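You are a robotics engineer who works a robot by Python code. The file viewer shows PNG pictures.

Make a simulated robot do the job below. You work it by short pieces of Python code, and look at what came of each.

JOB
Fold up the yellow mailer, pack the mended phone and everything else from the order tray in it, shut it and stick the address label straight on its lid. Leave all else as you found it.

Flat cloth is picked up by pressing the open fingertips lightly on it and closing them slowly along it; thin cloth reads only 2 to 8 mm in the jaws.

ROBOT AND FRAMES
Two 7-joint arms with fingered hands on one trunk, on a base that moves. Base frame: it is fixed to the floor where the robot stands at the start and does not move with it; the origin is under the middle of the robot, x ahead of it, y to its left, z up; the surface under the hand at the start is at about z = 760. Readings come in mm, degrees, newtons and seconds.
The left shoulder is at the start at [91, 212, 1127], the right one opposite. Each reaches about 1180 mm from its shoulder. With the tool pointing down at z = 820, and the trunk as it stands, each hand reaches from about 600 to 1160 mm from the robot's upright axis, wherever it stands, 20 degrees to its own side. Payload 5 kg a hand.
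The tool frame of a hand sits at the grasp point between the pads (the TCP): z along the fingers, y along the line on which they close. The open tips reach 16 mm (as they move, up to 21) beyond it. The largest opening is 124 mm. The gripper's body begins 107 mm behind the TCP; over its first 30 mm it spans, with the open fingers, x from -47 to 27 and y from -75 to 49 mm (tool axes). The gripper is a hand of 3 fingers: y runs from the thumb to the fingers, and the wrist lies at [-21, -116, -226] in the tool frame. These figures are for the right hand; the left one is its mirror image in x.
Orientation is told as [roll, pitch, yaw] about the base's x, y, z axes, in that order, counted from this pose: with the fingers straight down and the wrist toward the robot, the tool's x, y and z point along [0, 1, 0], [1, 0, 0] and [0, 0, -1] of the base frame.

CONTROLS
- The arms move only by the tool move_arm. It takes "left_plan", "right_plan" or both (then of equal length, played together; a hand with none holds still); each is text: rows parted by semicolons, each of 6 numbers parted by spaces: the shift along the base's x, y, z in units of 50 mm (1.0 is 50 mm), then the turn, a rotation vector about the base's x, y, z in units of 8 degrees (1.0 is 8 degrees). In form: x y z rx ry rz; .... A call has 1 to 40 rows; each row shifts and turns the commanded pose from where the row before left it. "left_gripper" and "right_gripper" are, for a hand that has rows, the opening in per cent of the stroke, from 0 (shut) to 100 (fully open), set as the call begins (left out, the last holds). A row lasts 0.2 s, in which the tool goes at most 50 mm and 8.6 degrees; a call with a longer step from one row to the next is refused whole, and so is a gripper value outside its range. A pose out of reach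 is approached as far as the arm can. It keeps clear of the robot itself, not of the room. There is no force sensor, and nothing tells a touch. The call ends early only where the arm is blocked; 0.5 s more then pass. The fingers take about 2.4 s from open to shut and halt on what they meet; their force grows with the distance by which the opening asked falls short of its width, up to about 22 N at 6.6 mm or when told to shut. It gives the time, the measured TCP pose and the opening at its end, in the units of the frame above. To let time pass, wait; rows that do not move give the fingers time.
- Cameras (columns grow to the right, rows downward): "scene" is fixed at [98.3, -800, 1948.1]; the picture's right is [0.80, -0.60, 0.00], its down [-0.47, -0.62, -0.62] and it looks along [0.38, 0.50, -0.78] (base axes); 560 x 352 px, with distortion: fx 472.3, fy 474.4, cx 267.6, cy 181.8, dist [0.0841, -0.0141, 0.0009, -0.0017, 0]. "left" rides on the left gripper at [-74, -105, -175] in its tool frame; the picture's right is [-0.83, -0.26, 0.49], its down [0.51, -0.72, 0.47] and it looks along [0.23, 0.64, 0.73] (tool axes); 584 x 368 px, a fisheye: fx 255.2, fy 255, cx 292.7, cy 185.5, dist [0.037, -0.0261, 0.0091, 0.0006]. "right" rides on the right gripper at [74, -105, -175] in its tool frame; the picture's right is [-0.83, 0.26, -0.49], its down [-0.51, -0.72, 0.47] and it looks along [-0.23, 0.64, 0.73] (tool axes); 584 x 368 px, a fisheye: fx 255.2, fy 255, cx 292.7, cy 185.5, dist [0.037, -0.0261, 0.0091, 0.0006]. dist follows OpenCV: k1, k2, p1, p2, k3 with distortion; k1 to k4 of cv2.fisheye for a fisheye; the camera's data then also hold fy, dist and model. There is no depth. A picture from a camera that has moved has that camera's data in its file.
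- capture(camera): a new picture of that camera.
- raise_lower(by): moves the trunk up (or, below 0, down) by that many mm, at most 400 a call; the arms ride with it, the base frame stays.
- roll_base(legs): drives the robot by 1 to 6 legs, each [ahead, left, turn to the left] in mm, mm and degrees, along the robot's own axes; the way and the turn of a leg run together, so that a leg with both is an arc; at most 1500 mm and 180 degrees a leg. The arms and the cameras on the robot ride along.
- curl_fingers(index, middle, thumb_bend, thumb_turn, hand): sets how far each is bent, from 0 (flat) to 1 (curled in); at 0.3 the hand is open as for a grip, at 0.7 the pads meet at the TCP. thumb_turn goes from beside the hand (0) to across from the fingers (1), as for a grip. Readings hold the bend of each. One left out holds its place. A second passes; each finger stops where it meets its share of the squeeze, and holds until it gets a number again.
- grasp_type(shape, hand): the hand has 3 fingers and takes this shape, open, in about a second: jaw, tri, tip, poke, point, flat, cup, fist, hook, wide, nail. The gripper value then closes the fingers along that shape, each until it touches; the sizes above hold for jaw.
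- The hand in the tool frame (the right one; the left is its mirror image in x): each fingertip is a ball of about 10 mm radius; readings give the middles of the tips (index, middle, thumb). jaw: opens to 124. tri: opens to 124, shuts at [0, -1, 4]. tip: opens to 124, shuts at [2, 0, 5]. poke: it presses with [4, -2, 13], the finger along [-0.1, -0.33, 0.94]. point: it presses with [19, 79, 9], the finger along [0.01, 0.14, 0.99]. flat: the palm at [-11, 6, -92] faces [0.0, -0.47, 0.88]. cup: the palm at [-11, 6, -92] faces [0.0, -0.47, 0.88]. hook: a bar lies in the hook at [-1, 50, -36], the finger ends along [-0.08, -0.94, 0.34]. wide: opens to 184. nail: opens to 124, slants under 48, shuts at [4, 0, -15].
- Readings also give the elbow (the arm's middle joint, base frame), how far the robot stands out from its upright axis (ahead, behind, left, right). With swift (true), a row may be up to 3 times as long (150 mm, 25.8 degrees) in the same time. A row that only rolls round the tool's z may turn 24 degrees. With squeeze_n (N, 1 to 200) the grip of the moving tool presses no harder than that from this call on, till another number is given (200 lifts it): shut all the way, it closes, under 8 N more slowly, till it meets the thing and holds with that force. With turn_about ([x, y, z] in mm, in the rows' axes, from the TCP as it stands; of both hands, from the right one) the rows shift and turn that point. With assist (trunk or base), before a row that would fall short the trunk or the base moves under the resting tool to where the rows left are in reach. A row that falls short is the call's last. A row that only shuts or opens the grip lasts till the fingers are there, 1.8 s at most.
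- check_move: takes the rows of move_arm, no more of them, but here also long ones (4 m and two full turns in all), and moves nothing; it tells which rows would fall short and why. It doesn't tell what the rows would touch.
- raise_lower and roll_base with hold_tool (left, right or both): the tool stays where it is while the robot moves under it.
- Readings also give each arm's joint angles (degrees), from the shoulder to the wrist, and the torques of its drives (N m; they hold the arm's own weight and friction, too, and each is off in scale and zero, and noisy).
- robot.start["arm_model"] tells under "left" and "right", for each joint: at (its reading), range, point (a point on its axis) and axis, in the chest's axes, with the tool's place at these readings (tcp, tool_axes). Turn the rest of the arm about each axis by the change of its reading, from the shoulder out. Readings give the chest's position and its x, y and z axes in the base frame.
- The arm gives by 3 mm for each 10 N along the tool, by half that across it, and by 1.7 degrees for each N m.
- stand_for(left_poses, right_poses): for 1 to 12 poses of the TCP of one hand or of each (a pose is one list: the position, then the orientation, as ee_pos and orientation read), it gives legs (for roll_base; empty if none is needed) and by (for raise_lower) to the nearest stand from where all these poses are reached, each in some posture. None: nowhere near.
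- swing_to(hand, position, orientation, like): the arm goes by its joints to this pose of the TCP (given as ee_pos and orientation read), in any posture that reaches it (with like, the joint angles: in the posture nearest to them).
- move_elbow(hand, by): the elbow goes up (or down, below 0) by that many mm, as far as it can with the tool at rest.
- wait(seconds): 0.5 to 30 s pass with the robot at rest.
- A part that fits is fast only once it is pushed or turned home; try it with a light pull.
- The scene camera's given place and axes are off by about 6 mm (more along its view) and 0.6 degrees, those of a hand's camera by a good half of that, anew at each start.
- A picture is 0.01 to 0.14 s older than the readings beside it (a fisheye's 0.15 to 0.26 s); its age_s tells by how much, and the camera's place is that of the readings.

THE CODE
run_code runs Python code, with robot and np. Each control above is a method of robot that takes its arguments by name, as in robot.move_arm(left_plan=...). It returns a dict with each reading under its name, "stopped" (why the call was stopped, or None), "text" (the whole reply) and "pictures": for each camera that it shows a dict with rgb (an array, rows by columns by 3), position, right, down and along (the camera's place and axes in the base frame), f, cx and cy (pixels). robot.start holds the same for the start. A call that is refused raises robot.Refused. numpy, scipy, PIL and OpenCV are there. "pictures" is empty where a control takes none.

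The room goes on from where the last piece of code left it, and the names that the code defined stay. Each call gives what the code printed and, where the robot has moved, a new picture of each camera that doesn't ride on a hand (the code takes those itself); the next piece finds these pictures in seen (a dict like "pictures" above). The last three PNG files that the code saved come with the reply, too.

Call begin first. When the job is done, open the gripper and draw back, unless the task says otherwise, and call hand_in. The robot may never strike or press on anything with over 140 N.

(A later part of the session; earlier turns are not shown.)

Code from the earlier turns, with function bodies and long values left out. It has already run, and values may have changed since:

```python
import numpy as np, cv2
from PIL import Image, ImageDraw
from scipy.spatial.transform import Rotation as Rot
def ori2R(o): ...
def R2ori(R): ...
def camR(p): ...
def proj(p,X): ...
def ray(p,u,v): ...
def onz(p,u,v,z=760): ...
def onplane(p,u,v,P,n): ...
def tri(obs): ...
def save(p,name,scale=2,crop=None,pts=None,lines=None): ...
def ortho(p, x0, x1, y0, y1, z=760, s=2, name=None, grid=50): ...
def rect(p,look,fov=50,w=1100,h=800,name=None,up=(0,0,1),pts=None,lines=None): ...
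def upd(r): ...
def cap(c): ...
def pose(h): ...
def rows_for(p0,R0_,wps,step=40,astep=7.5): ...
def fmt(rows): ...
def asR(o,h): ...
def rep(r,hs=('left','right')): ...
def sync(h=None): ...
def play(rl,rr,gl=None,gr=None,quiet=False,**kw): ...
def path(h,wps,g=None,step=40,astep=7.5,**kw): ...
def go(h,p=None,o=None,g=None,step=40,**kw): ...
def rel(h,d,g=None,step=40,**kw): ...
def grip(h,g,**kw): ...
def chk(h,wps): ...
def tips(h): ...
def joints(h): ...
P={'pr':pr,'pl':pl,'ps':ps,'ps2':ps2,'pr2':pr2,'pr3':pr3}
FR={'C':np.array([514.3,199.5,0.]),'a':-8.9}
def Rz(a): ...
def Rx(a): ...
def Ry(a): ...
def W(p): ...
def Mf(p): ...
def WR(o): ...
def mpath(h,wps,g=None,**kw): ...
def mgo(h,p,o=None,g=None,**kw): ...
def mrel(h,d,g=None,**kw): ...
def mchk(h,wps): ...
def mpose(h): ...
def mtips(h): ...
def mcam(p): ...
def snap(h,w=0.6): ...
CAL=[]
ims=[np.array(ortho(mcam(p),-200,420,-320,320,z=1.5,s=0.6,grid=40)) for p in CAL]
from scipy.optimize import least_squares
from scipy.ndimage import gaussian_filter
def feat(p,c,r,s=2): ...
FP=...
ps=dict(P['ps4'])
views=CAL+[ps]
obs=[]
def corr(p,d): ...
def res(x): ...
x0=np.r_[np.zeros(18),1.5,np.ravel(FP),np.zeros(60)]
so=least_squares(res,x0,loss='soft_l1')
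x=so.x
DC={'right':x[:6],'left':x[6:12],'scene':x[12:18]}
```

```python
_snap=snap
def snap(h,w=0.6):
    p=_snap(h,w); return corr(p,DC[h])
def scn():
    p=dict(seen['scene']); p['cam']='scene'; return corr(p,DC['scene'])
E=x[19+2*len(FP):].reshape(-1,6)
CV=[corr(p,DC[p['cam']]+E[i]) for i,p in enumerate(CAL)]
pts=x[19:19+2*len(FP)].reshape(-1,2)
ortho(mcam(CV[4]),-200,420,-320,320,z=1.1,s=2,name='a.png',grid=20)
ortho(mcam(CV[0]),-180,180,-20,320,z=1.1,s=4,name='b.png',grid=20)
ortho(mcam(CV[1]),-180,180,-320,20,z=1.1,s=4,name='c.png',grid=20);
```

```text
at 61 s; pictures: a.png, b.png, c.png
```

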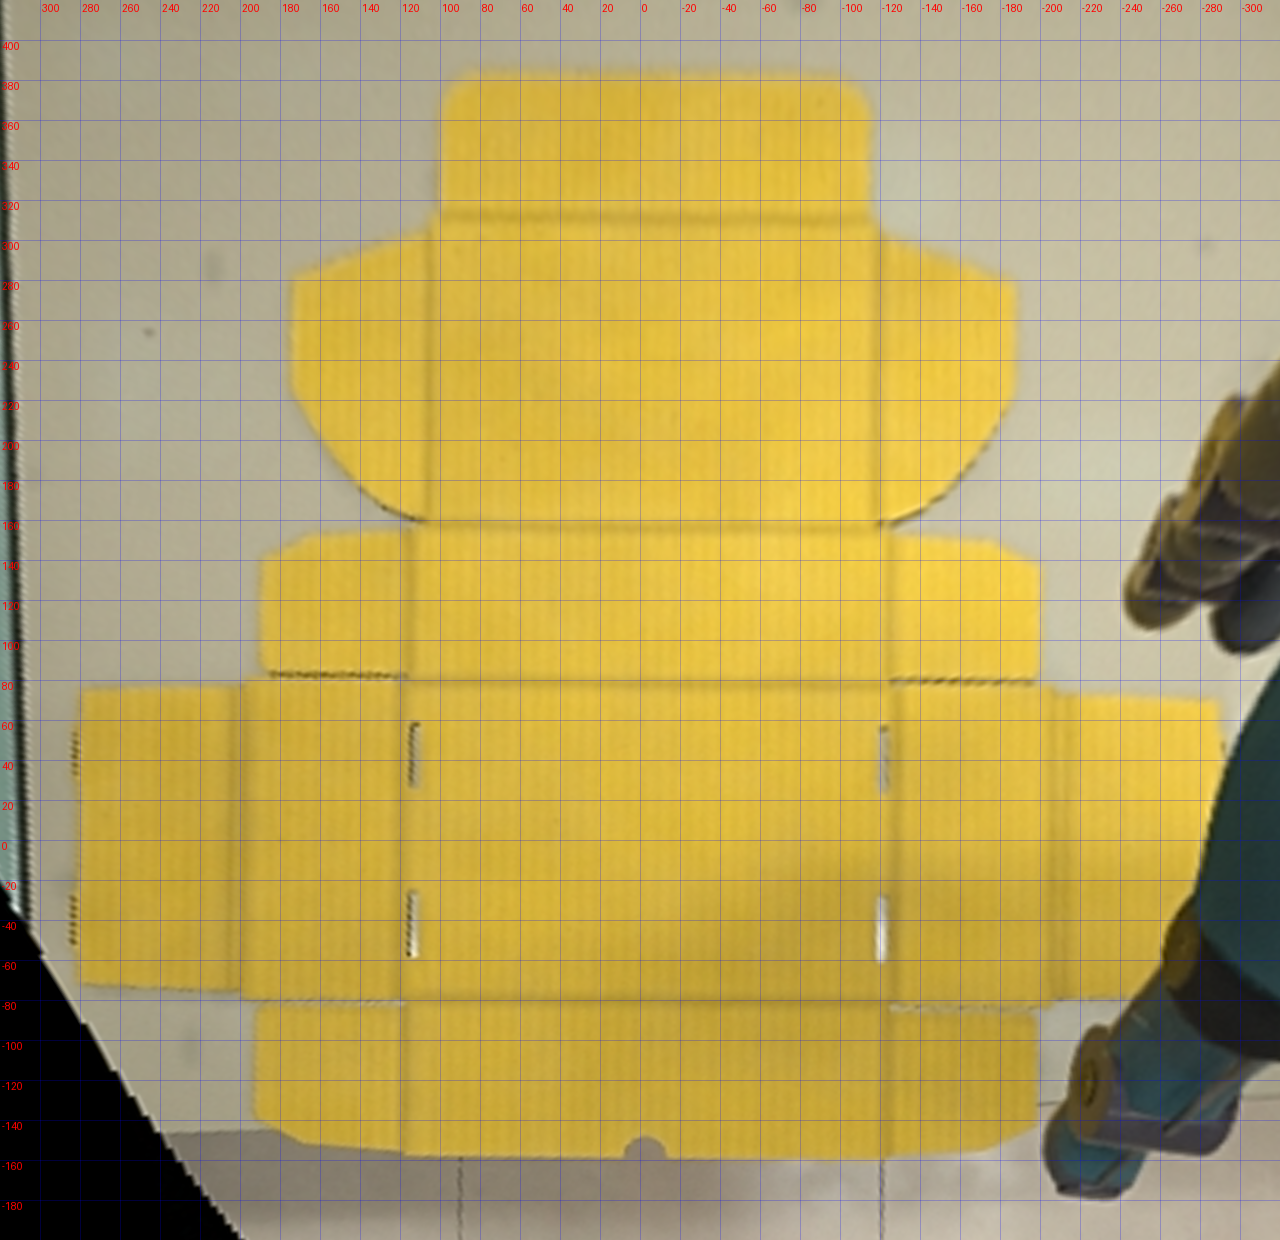

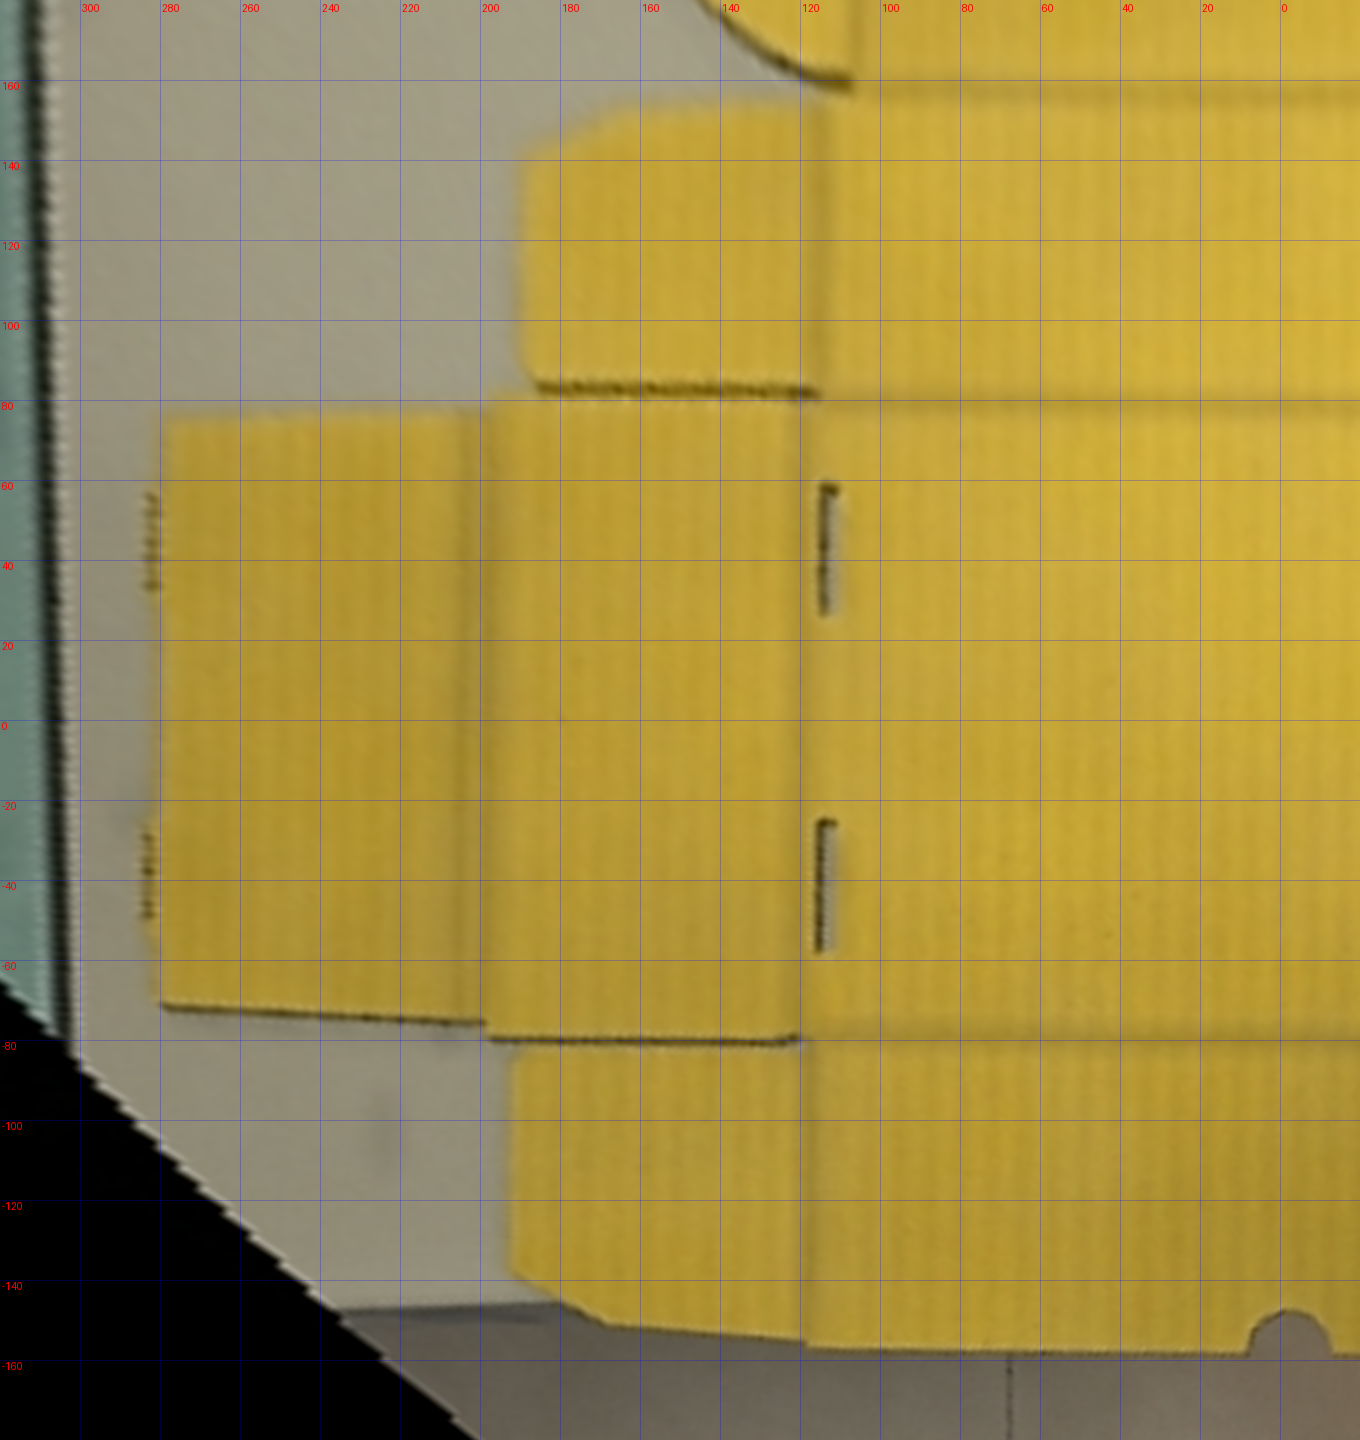

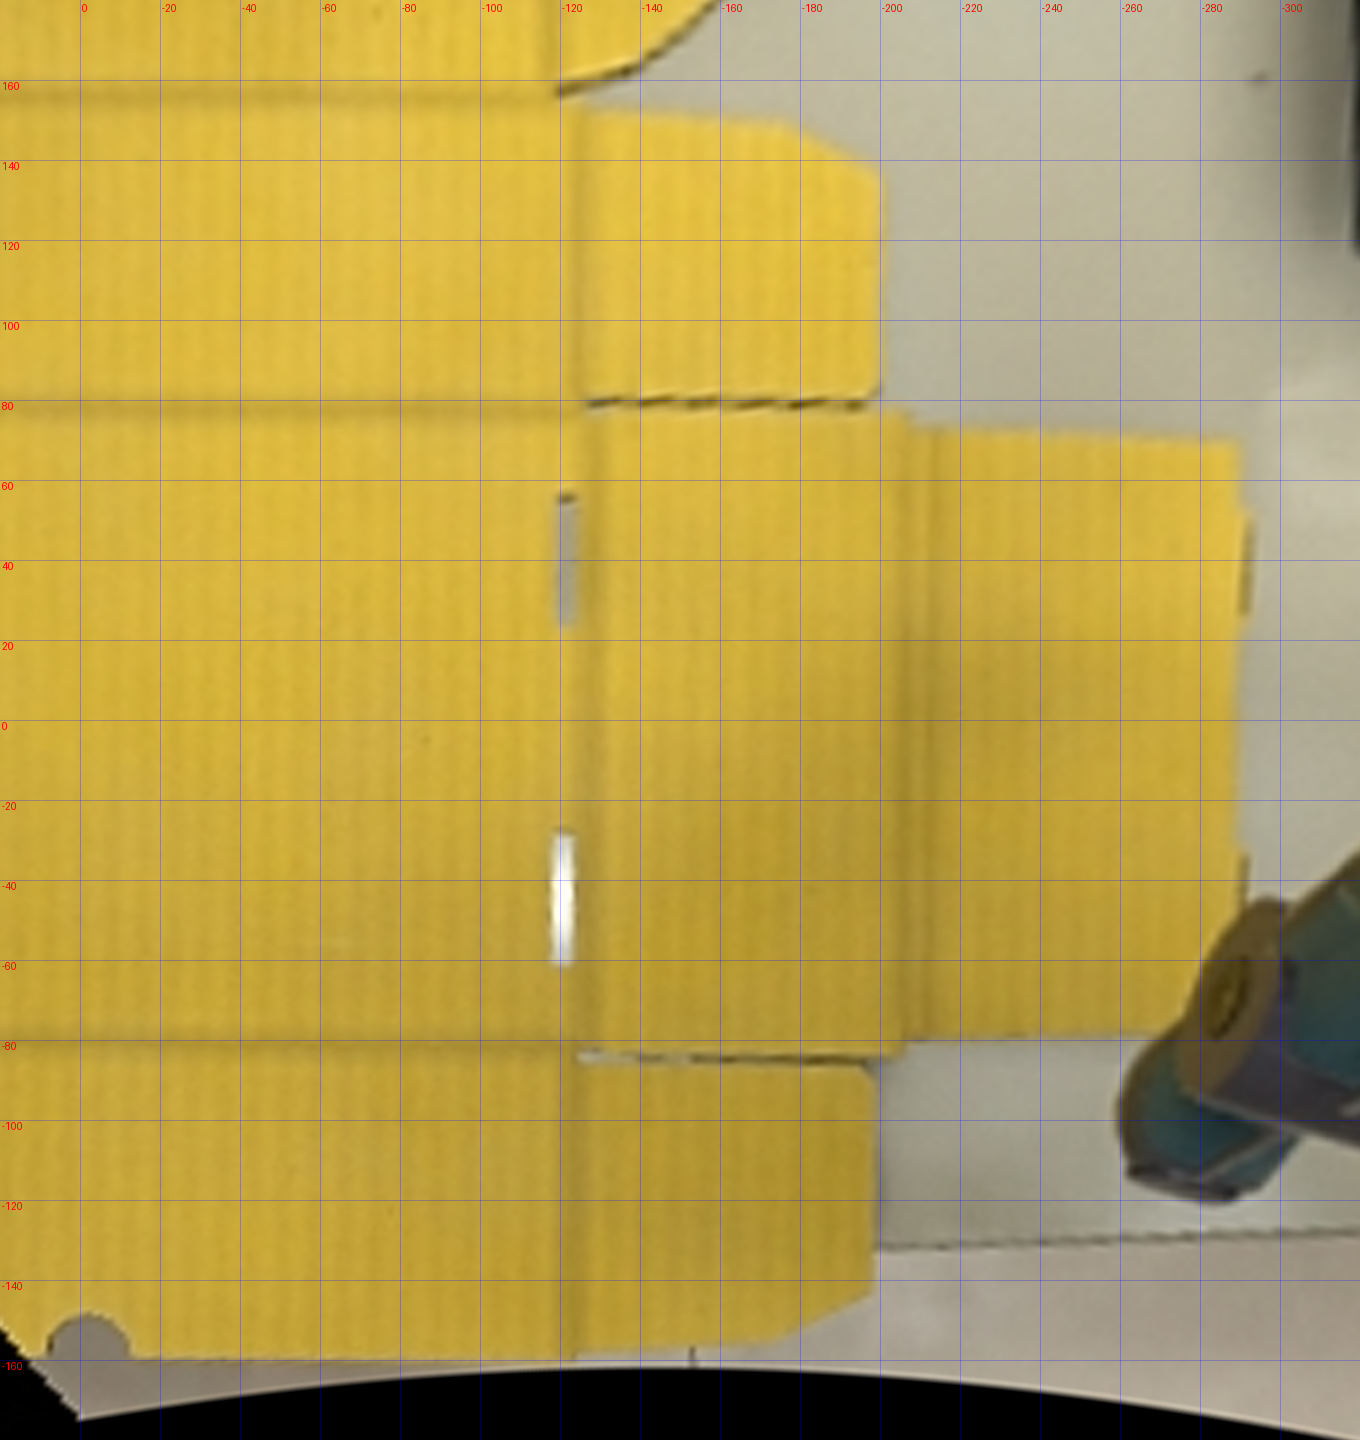

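```python
FR['C']=W([-1,-3.7,0])*[1,1,0]; FR['a']=-9.5; Z0=759.5
_path=path
def path(h,wps,g=None,step=40,astep=7.5,free=True,**kw):
    if free: sync(h)
    return _path(h,wps,g,step,astep,**kw)
def shape(h,s):
    r=upd(robot.grasp_type(shape=s,hand=h)); print(s,r[h+'_bend'],r[h+'_fingertips'],r[h+'_finger_gap']); return r
mgo('left',[90,190,60],[0,0,-25])
mgo('right',[60,-70,110],[0,0,0])
ims=[];HS={}
for s in ['jaw','poke','point','nail','flat','hook']:
    shape('right',s); p=snap('left'); HS[s]=p
    q=rect(p,W([50,-70,190]),fov=75,w=600,h=600); ims.append(q['rgb'])
Image.fromarray(np.vstack([np.hstack(ims[:3]),np.hstack(ims[3:])])).save('a.png')
save(p,'b.png',2);
```

```text
t=62.0 stop=None | l [635.8, 368.8, 821.6] [-0.1, 0.2, -34.4] gap 123.6
  err left [2.9 0.3 2.1]
t=64.9 stop=None | r [561.4, 119.6, 867.7] [0.0, 0.0, -9.2] gap 123.8
  err right [ 1.   2.5 -1.8]
jaw [0.3, 0.3, 0.3, 0.97] [[9.0, 70.8, 3.9], [-16.6, 72.3, 5.4], [-0.4, -72.0, 2.0]] 123.8
poke [0.72, 0.91, 1.0, 0.82] [[6.0, -6.7, 0.9], [-13.0, -3.0, -54.3], [23.2, 6.2, -43.6]] 0.1
point [0.25, 0.97, 1.0, 0.61] [[19.6, 82.9, -3.5], [-14.4, -9.9, -63.4], [23.5, 41.3, -33.2]] 0.1
nail [0.3, 0.93, 0.33, 0.97] [[1.6, 71.0, 2.8], [-13.1, -4.9, -56.5], [2.1, -66.2, 4.7]] 119.5
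flat [0.02, 0.05, 0.33, 0.21] [[14.5, 115.1, -25.8], [-15.1, 122.6, -16.2], [58.2, 64.6, -55.6]] 0.2
hook [0.56, 0.47, 0.34, 0.12] [[11.9, 44.1, -17.1], [-14.2, 51.2, -9.5], [61.6, 59.9, -51.3]] 40.2
at 76 s; pictures: scene, a.png, b.png
```

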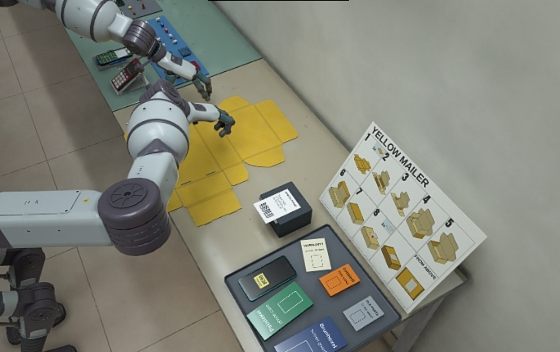

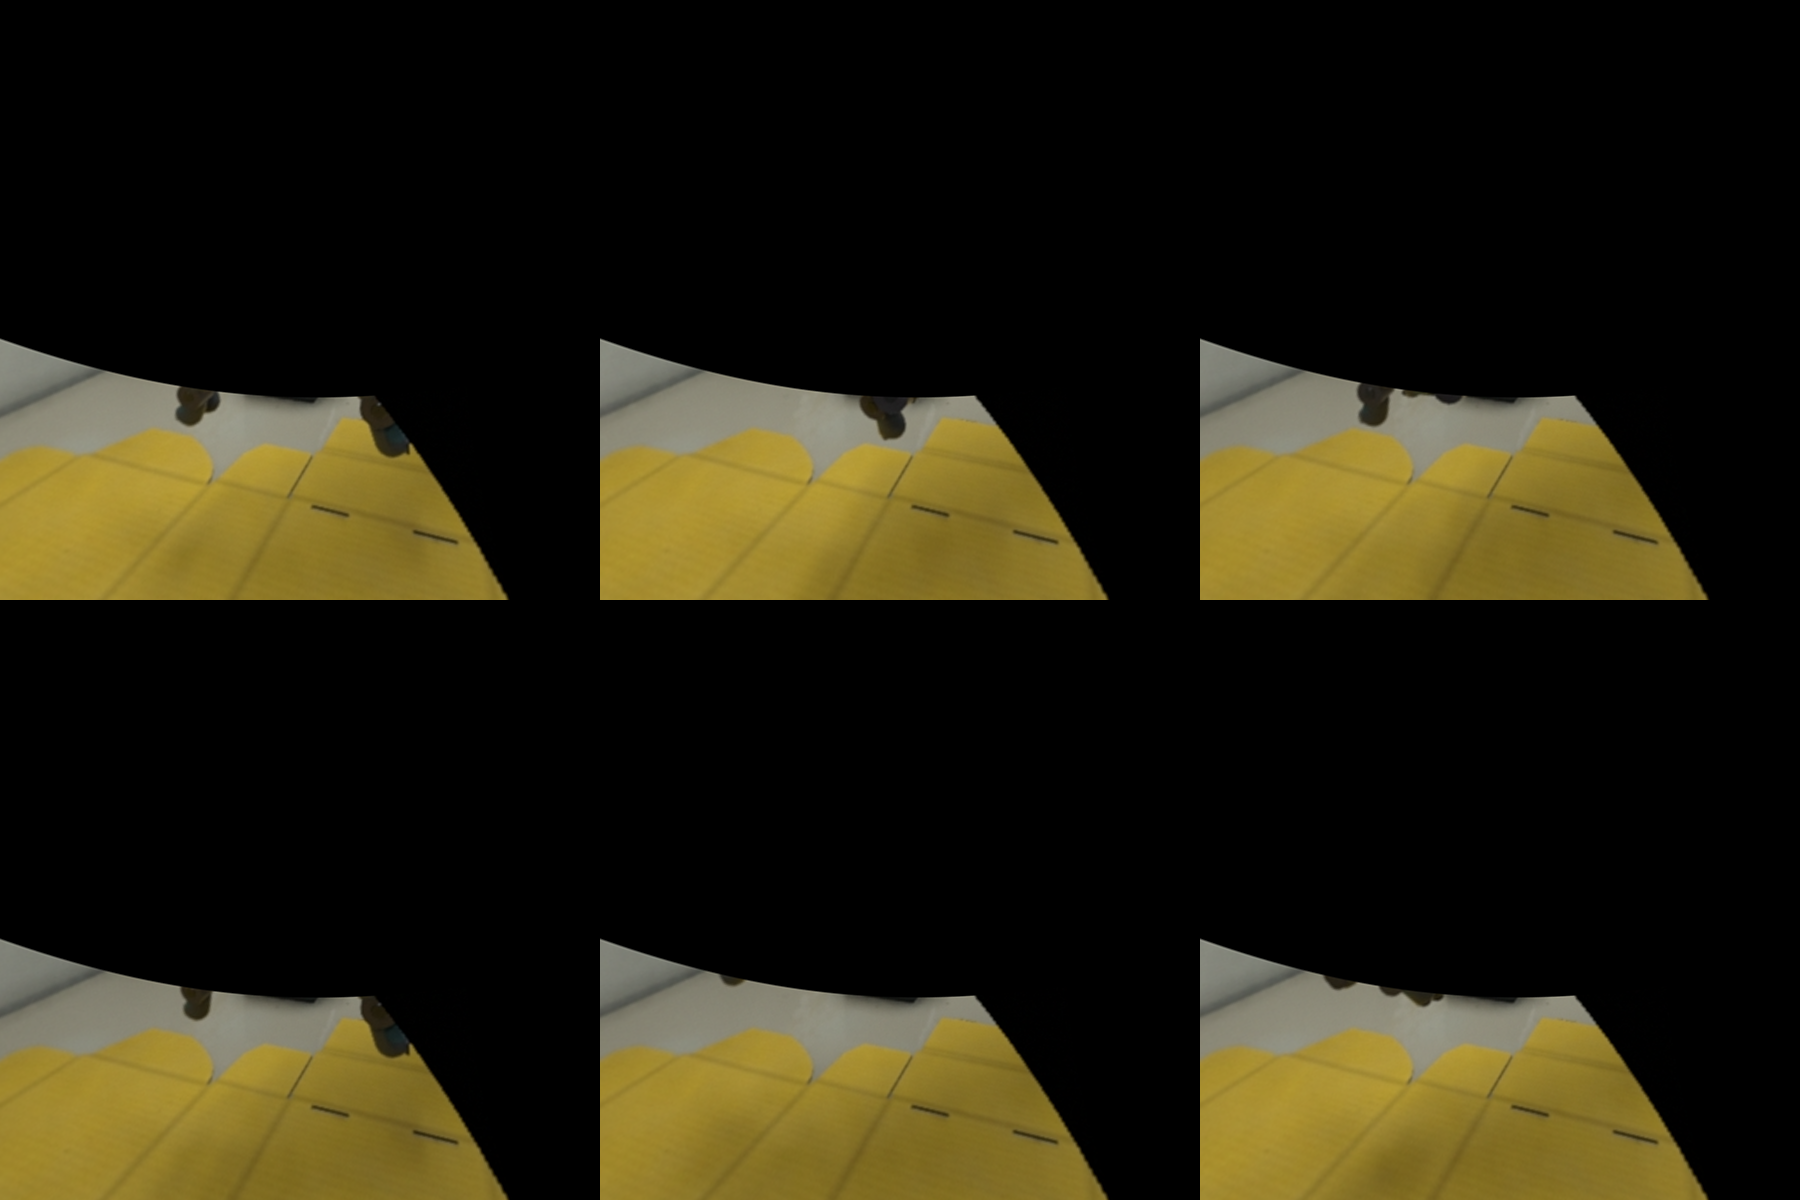

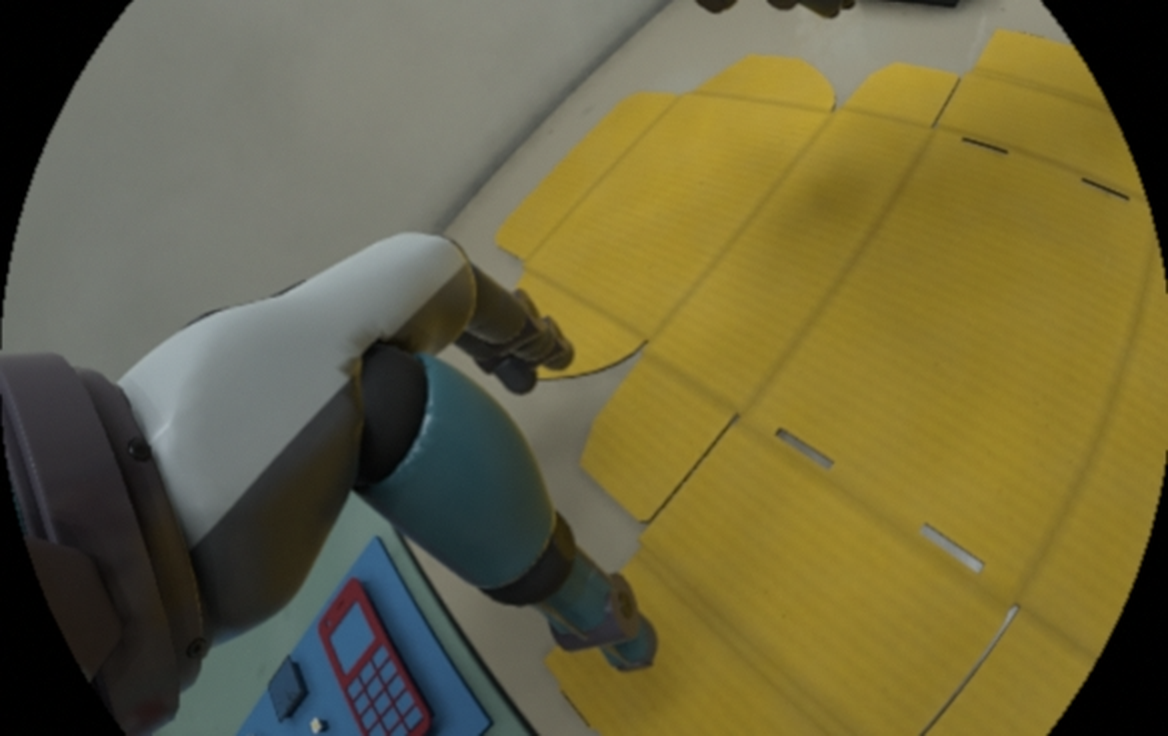

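```python
print(mpose('left'),mpose('right'))
shape('right','jaw')
mgo('right',[100,-190,190],[40,0,0]); upd(robot.wait(seconds=1)); print(mpose('right'))
mgo('left',[60,130,60],[0,0,0]); upd(robot.wait(seconds=1)); print(mpose('left'))
ims=[];HS={}
for s in ['jaw','poke','point','nail','flat','hook']:
    shape('left',s); p=snap('right'); HS[s]=p
    q=rect(p,W([40,130,150]),fov=60,w=600,h=600); ims.append(q['rgb'])
Image.fromarray(np.vstack([np.hstack(ims[:3]),np.hstack(ims[3:])])).save('a.png')
save(p,'b.png',2);
```

```text
(array([ 93.3, 192.6,  62.5]), array([  0.2,  -0.2, -24.8])) (array([ 60.6, -67.3, 108.1]), array([ 0. , -0.1,  0.3]))
jaw [0.32, 0.33, 0.32, 0.94] [[7.6, 68.2, 4.6], [-14.9, 67.8, 3.5], [4.6, -68.0, 4.1]] 115.4
t=79.4 stop=None | r [578.1, -8.7, 949.5] [39.7, 0.2, -9.4] gap 122.8
  err right [-1.9 -0.8  0. ]
(array([  98.2, -191.1,  190. ]), array([39.7,  0.2,  0.1]))
t=81.8 stop=None | l [592.0, 314.7, 818.9] [-0.2, -0.1, -9.7] gap 123.6
(array([ 58.7, 129.8,  58.9]), array([-0.1,  0. , -0.3]))
jaw [0.3, 0.3, 0.3, 0.97] [[-8.1, 71.1, 4.1], [16.3, 72.0, 5.6], [0.2, -72.7, 1.8]] 123.6
poke [0.72, 0.9, 1.0, 0.83] [[-5.3, -4.5, 2.1], [12.7, -3.4, -51.5], [-23.7, 5.9, -43.5]] 0.0
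point [0.25, 0.98, 0.99, 0.61] [[-18.7, 83.5, -3.0], [13.9, -9.2, -67.3], [-23.7, 39.8, -33.2]] 0.0
nail [0.32, 0.94, 0.33, 0.98] [[-2.1, 65.3, 5.5], [13.1, -4.9, -58.3], [-1.5, -66.1, 4.6]] 112.2
flat [0.04, 0.05, 0.33, 0.19] [[-14.6, 111.6, -22.2], [14.7, 123.4, -16.1], [-60.5, 63.6, -55.2]] 0.0
hook [0.55, 0.47, 0.77, 0.12] [[-11.7, 44.7, -17.2], [14.5, 52.4, -9.0], [-61.2, 60.3, -53.2]] 40.1
at 94 s; pictures: scene, a.png, b.png
```

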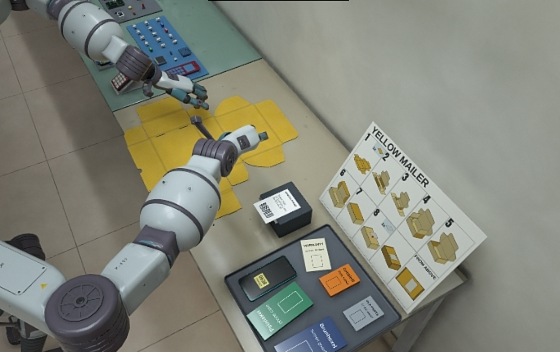

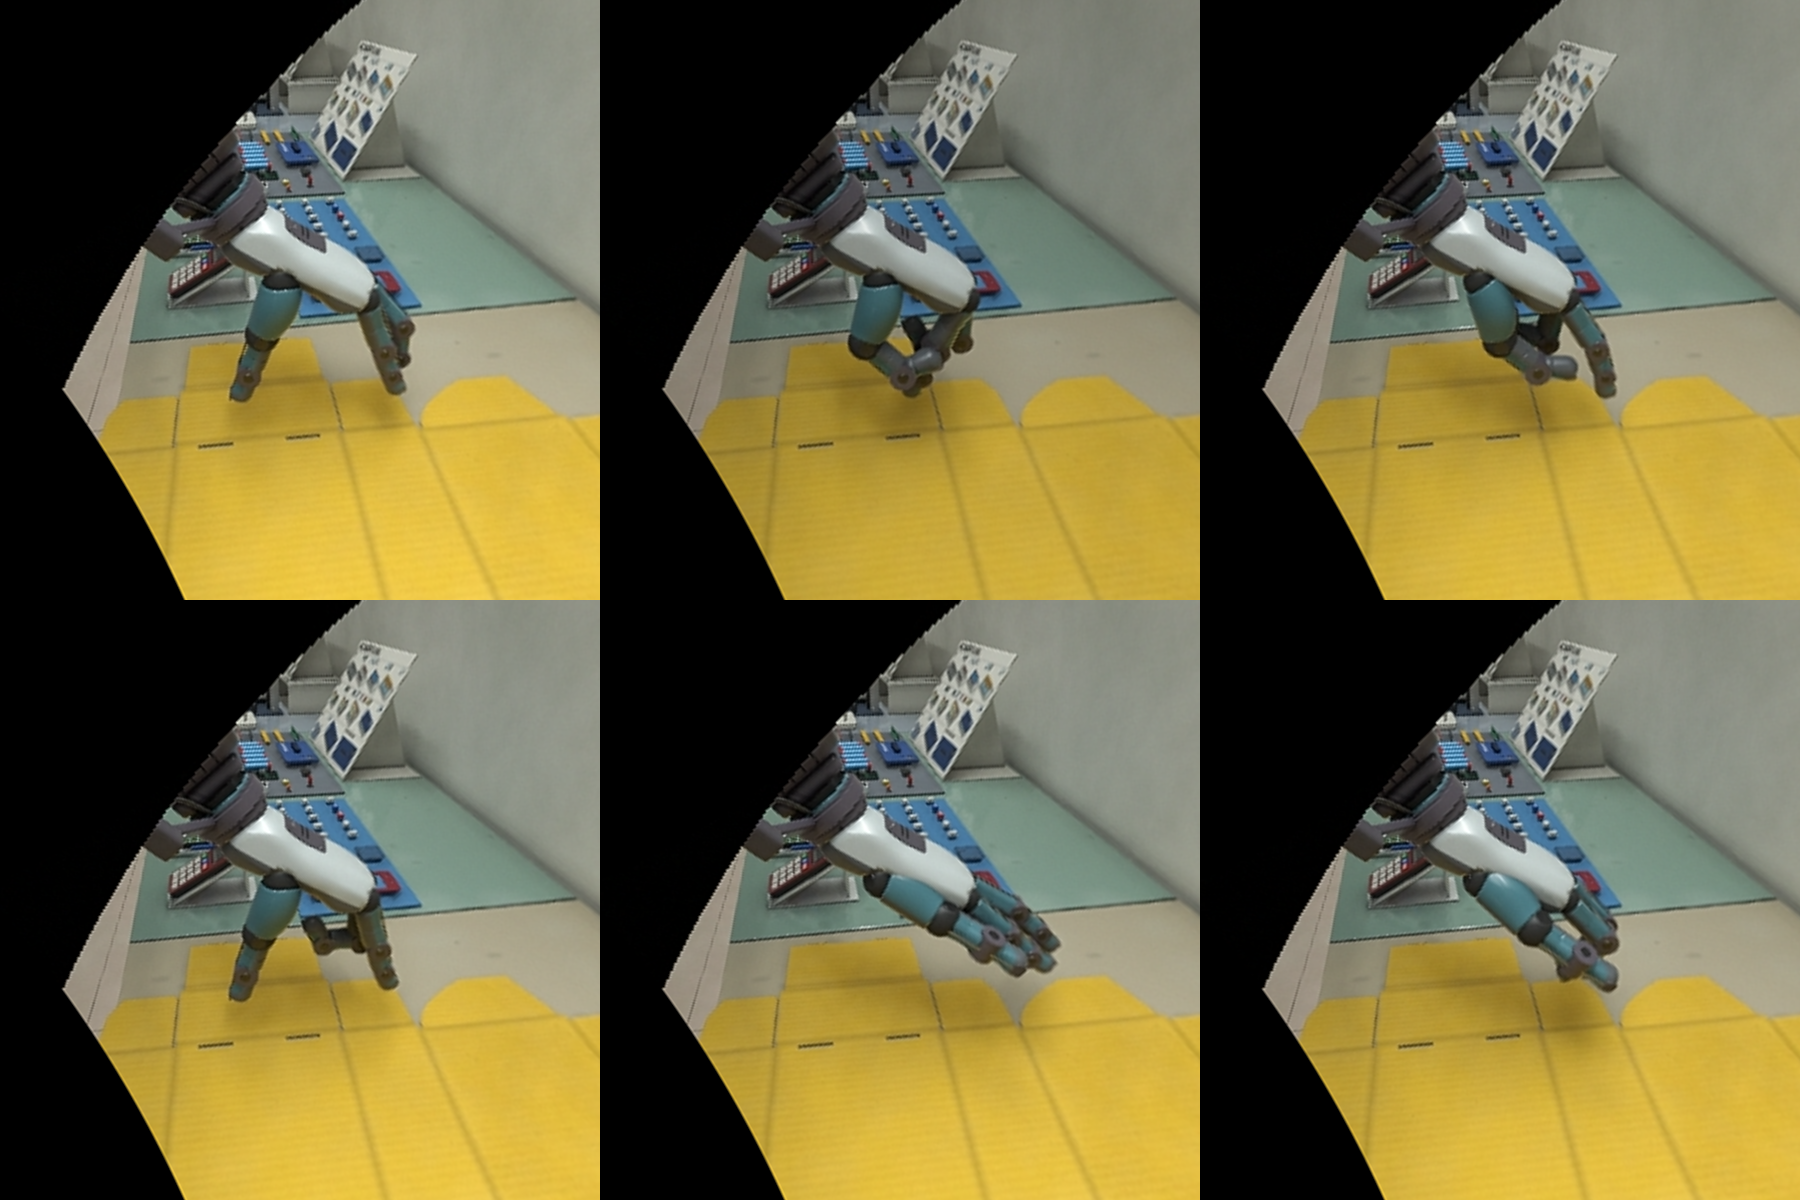

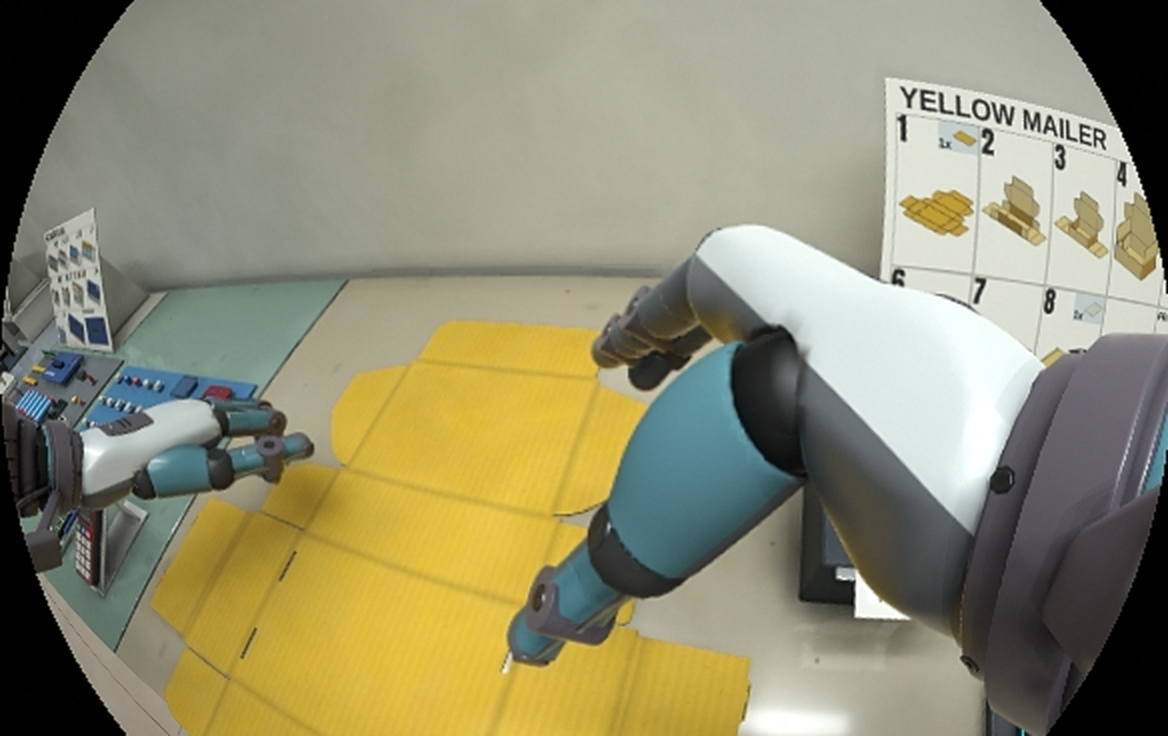

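```python
def side(p,h,x=0,s=2.2,y0=-170,y1=150,z0=-260,z1=40):
    t,R=pose(h)
    ys=y0+(np.arange(int((y1-y0)*s))+.5)/s; zs=z0+(np.arange(int((z1-z0)*s))+.5)/s
    Y,Z=np.meshgrid(ys,zs); X=np.stack([np.full_like(Y,x),Y,Z],-1)@R.T+t
    uv=proj(p,X).astype(np.float32); im=Image.fromarray(cv2.remap(p['rgb'],uv[...,0],uv[...,1],cv2.INTER_CUBIC))
    d=ImageDraw.Draw(im,'RGBA')
    for y in range(-160,y1,20): d.line([((y-y0)*s,0),((y-y0)*s,im.height)],fill=(0,0,255,50)); d.text(((y-y0)*s,0),str(y),fill=(255,0,0,255))
    for z in range(-260,z1,20): d.line([(0,(z-z0)*s),(im.width,(z-z0)*s)],fill=(0,0,255,50)); d.text((0,(z-z0)*s),str(z),fill=(255,0,0,255))
    return np.array(im)
ims=[side(HS[k],'left',-8) for k in ['jaw','poke','point','flat']]
Image.fromarray(np.vstack([np.hstack(ims[:2]),np.hstack(ims[2:])])).save('a.png')
print(Mf(HS['jaw']['position']))
```

```text
[  -8.89540423 -246.08115777  371.93380473]
at 94 s; pictures: a.png
```

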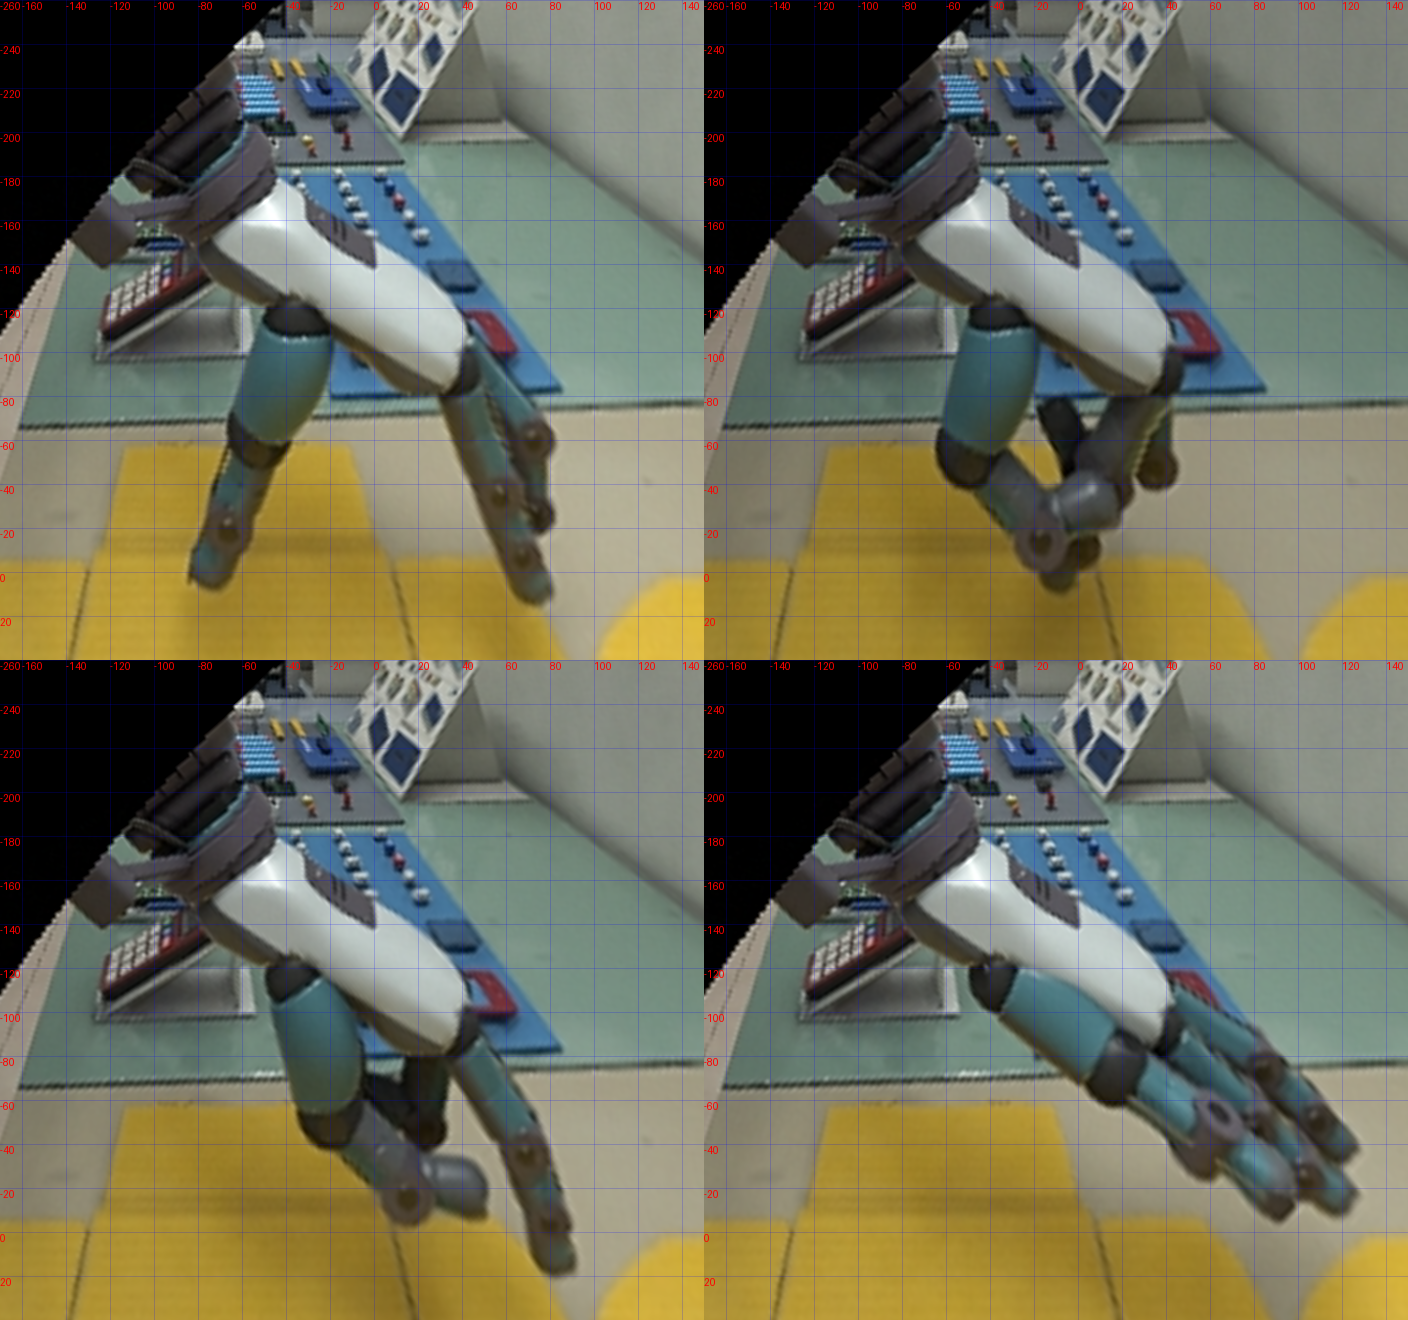

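```python
def curl(h,**kw):
    r=upd(robot.curl_fingers(hand=h,**kw)); r=upd(robot.wait(seconds=1)); print(h,r[h+'_bend'],r[h+'_fingertips']); return r
ims=[]
shape('left','jaw'); upd(robot.wait(seconds=1))
for kw in [dict(index=0.0,middle=1.0,thumb_bend=0.3,thumb_turn=1.0),dict(index=0.0,middle=1.0,thumb_bend=1.0,thumb_turn=1.0),dict(index=0.15,middle=0.15,thumb_bend=0.0,thumb_turn=1.0),dict(index=0.0,middle=0.0,thumb_bend=0.0,thumb_turn=0.0)]:
    curl('left',**kw); ims.append(side(snap('right'),'left',-8))
Image.fromarray(np.vstack([np.hstack(ims[:2]),np.hstack(ims[2:])])).save('a.png')
lib4=r'''
def mir(P_): return [(u,-v) for u,v in P_]
PAN={'base':(None,None,None,[(79.3,124),(79.3,-124),(-79.3,-124),(-79.3,124)]),
'F':('base',(-79.3,0),(-1,0),[(-79.3,120),(-157.5,120),(-157.5,-120),(-79.3,-120)]),
'B':('base',(79.3,0),(1,0),[(79.3,120),(157.5,120),(157.5,-120),(79.3,-120)]),
'lid':('B',(157.5,0),(1,0),[(157.5,112),(312,112),(312,-112),(157.5,-112)]),
'tuck':('lid',(312,0),(1,0),[(312,108),(372,108),(382,104),(386,94),(386,-94),(382,-104),(372,-108),(312,-108)])}
for s_,k in ((1,'L'),(-1,'R')):
    m=(lambda P_:P_) if s_==1 else mir
    PAN['f'+k]=('F',(0,120*s_),(0,s_),m([(-82.5,120),(-82.5,191),(-87,195.5),(-139,195.5),(-152,172),(-155.5,120)]))
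    PAN['b'+k]=('B',(0,120*s_),(0,s_),m([(82.5,120),(82.5,191),(87,195.5),(139,195.5),(152,172),(155.5,120)]))
    PAN['e'+k]=('lid',(0,112*s_),(0,s_),m([(159,112),(166,133),(180,150),(200,167),(224,181),(282,181),(306,112)]))
    PAN['s'+k]=('base',(0,124*s_),(0,s_),m([(80,124),(80,202),(-80,202),(-80,124)]))
    PAN['t'+k]=('s'+k,(0,202*s_),(0,s_),m([(76.5,202),(76.5,208.5),(-76.5,208.5),(-76.5,202)]))
    PAN['i'+k]=('t'+k,(0,208.5*s_),(0,s_),m([(76.5,208.5),(73.5,285),(-73.5,285),(-76.5,208.5)]))
ST={k:0. for k in PAN if k!='base'}; ST.update(x=0.,y=0.,a=0.,z=1.0,p=0.,r=0.)
def frames(st):
    T={}; Rb=Rz(st['a'])@Ry(st['p'])@Rx(st['r']); T['base']=(Rb,np.array([st['x'],st['y'],st['z']]))
    for k,(par,h,d,poly) in PAN.items():
        if par is None: continue
        Rp,tp=T[par]; h3=np.array([*h,0.]); R=Rot.from_rotvec(np.cross([*d,0.],[0,0,1.])*np.radians(st[k])).as_matrix()
        T[k]=(Rp@R,tp+Rp@(h3-R@h3))
    return T
def ppt(k,uvw,st=None):
    R,t=frames(st or ST)[k]; q=np.zeros(3); q[:len(uvw)]=uvw; return R@q+t
def polys(st=None):
    T=frames(st or ST); return {k:np.c_[np.array(PAN[k][3]),np.zeros(len(PAN[k][3]))]@T[k][0].T+T[k][1] for k in PAN}
def edges(st=None,only=None):
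    return [(W(q[i-1]),W(q[i])) for k,q in polys(st).items() if (only is None or k in only) for i in range(len(q))]
def ov(p,name,st=None,scale=2,crop=None,only=None): return save(p,name,scale,crop,lines=edges(st,only))
def fit(obs,keys,st=None,prior=None):
    # obs: (picture,panel,(u,v),(col,row))
    st=dict(st or ST); x0=np.array([st[k] for k in keys])
    def f(x):
        s=dict(st); s.update(zip(keys,x)); T=frames(s)
        return np.r_[np.ravel([proj(p,W(T[k][0]@np.array([*uv,0.])+T[k][1]))-np.asarray(px) for p,k,uv,px in obs]),(x-x0)*0.003]
    so=least_squares(f,x0); st.update(zip(keys,map(float,so.x)))
    print({k:round(st[k],1) for k in keys},'res',np.linalg.norm(so.fun[:2*len(obs)].reshape(-1,2),axis=1).round(1)); return st
'''
open('lib4.py','w').write(lib4); exec(lib4)
ov(CV[4],'b.png');
```

```text
jaw [0.31, 0.33, 0.33, 0.92] [[-8.7, 68.7, 5.1], [14.3, 68.8, 3.6], [-6.5, -67.3, 3.6]] 114.8
left [0.17, 0.8, 0.33, 0.97] [[-14.0, 93.5, -6.3], [13.8, -6.0, -21.2], [-0.5, -73.1, 1.9]]
left [0.15, 1.0, 1.0, 0.93] [[-13.7, 95.6, -8.9], [13.9, -9.4, -69.5], [-14.0, 41.3, -34.3]]
left [0.15, 0.74, 0.11, 0.95] [[-12.0, 97.1, -9.8], [14.7, 17.6, -20.2], [-3.2, -92.1, -6.4]]
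left [0.0, 0.18, 0.05, 0.61] [[-16.3, 118.7, -29.4], [14.9, 98.8, -8.5], [-70.0, -95.1, -26.1]]
at 107 s; pictures: scene, a.png, b.png
```

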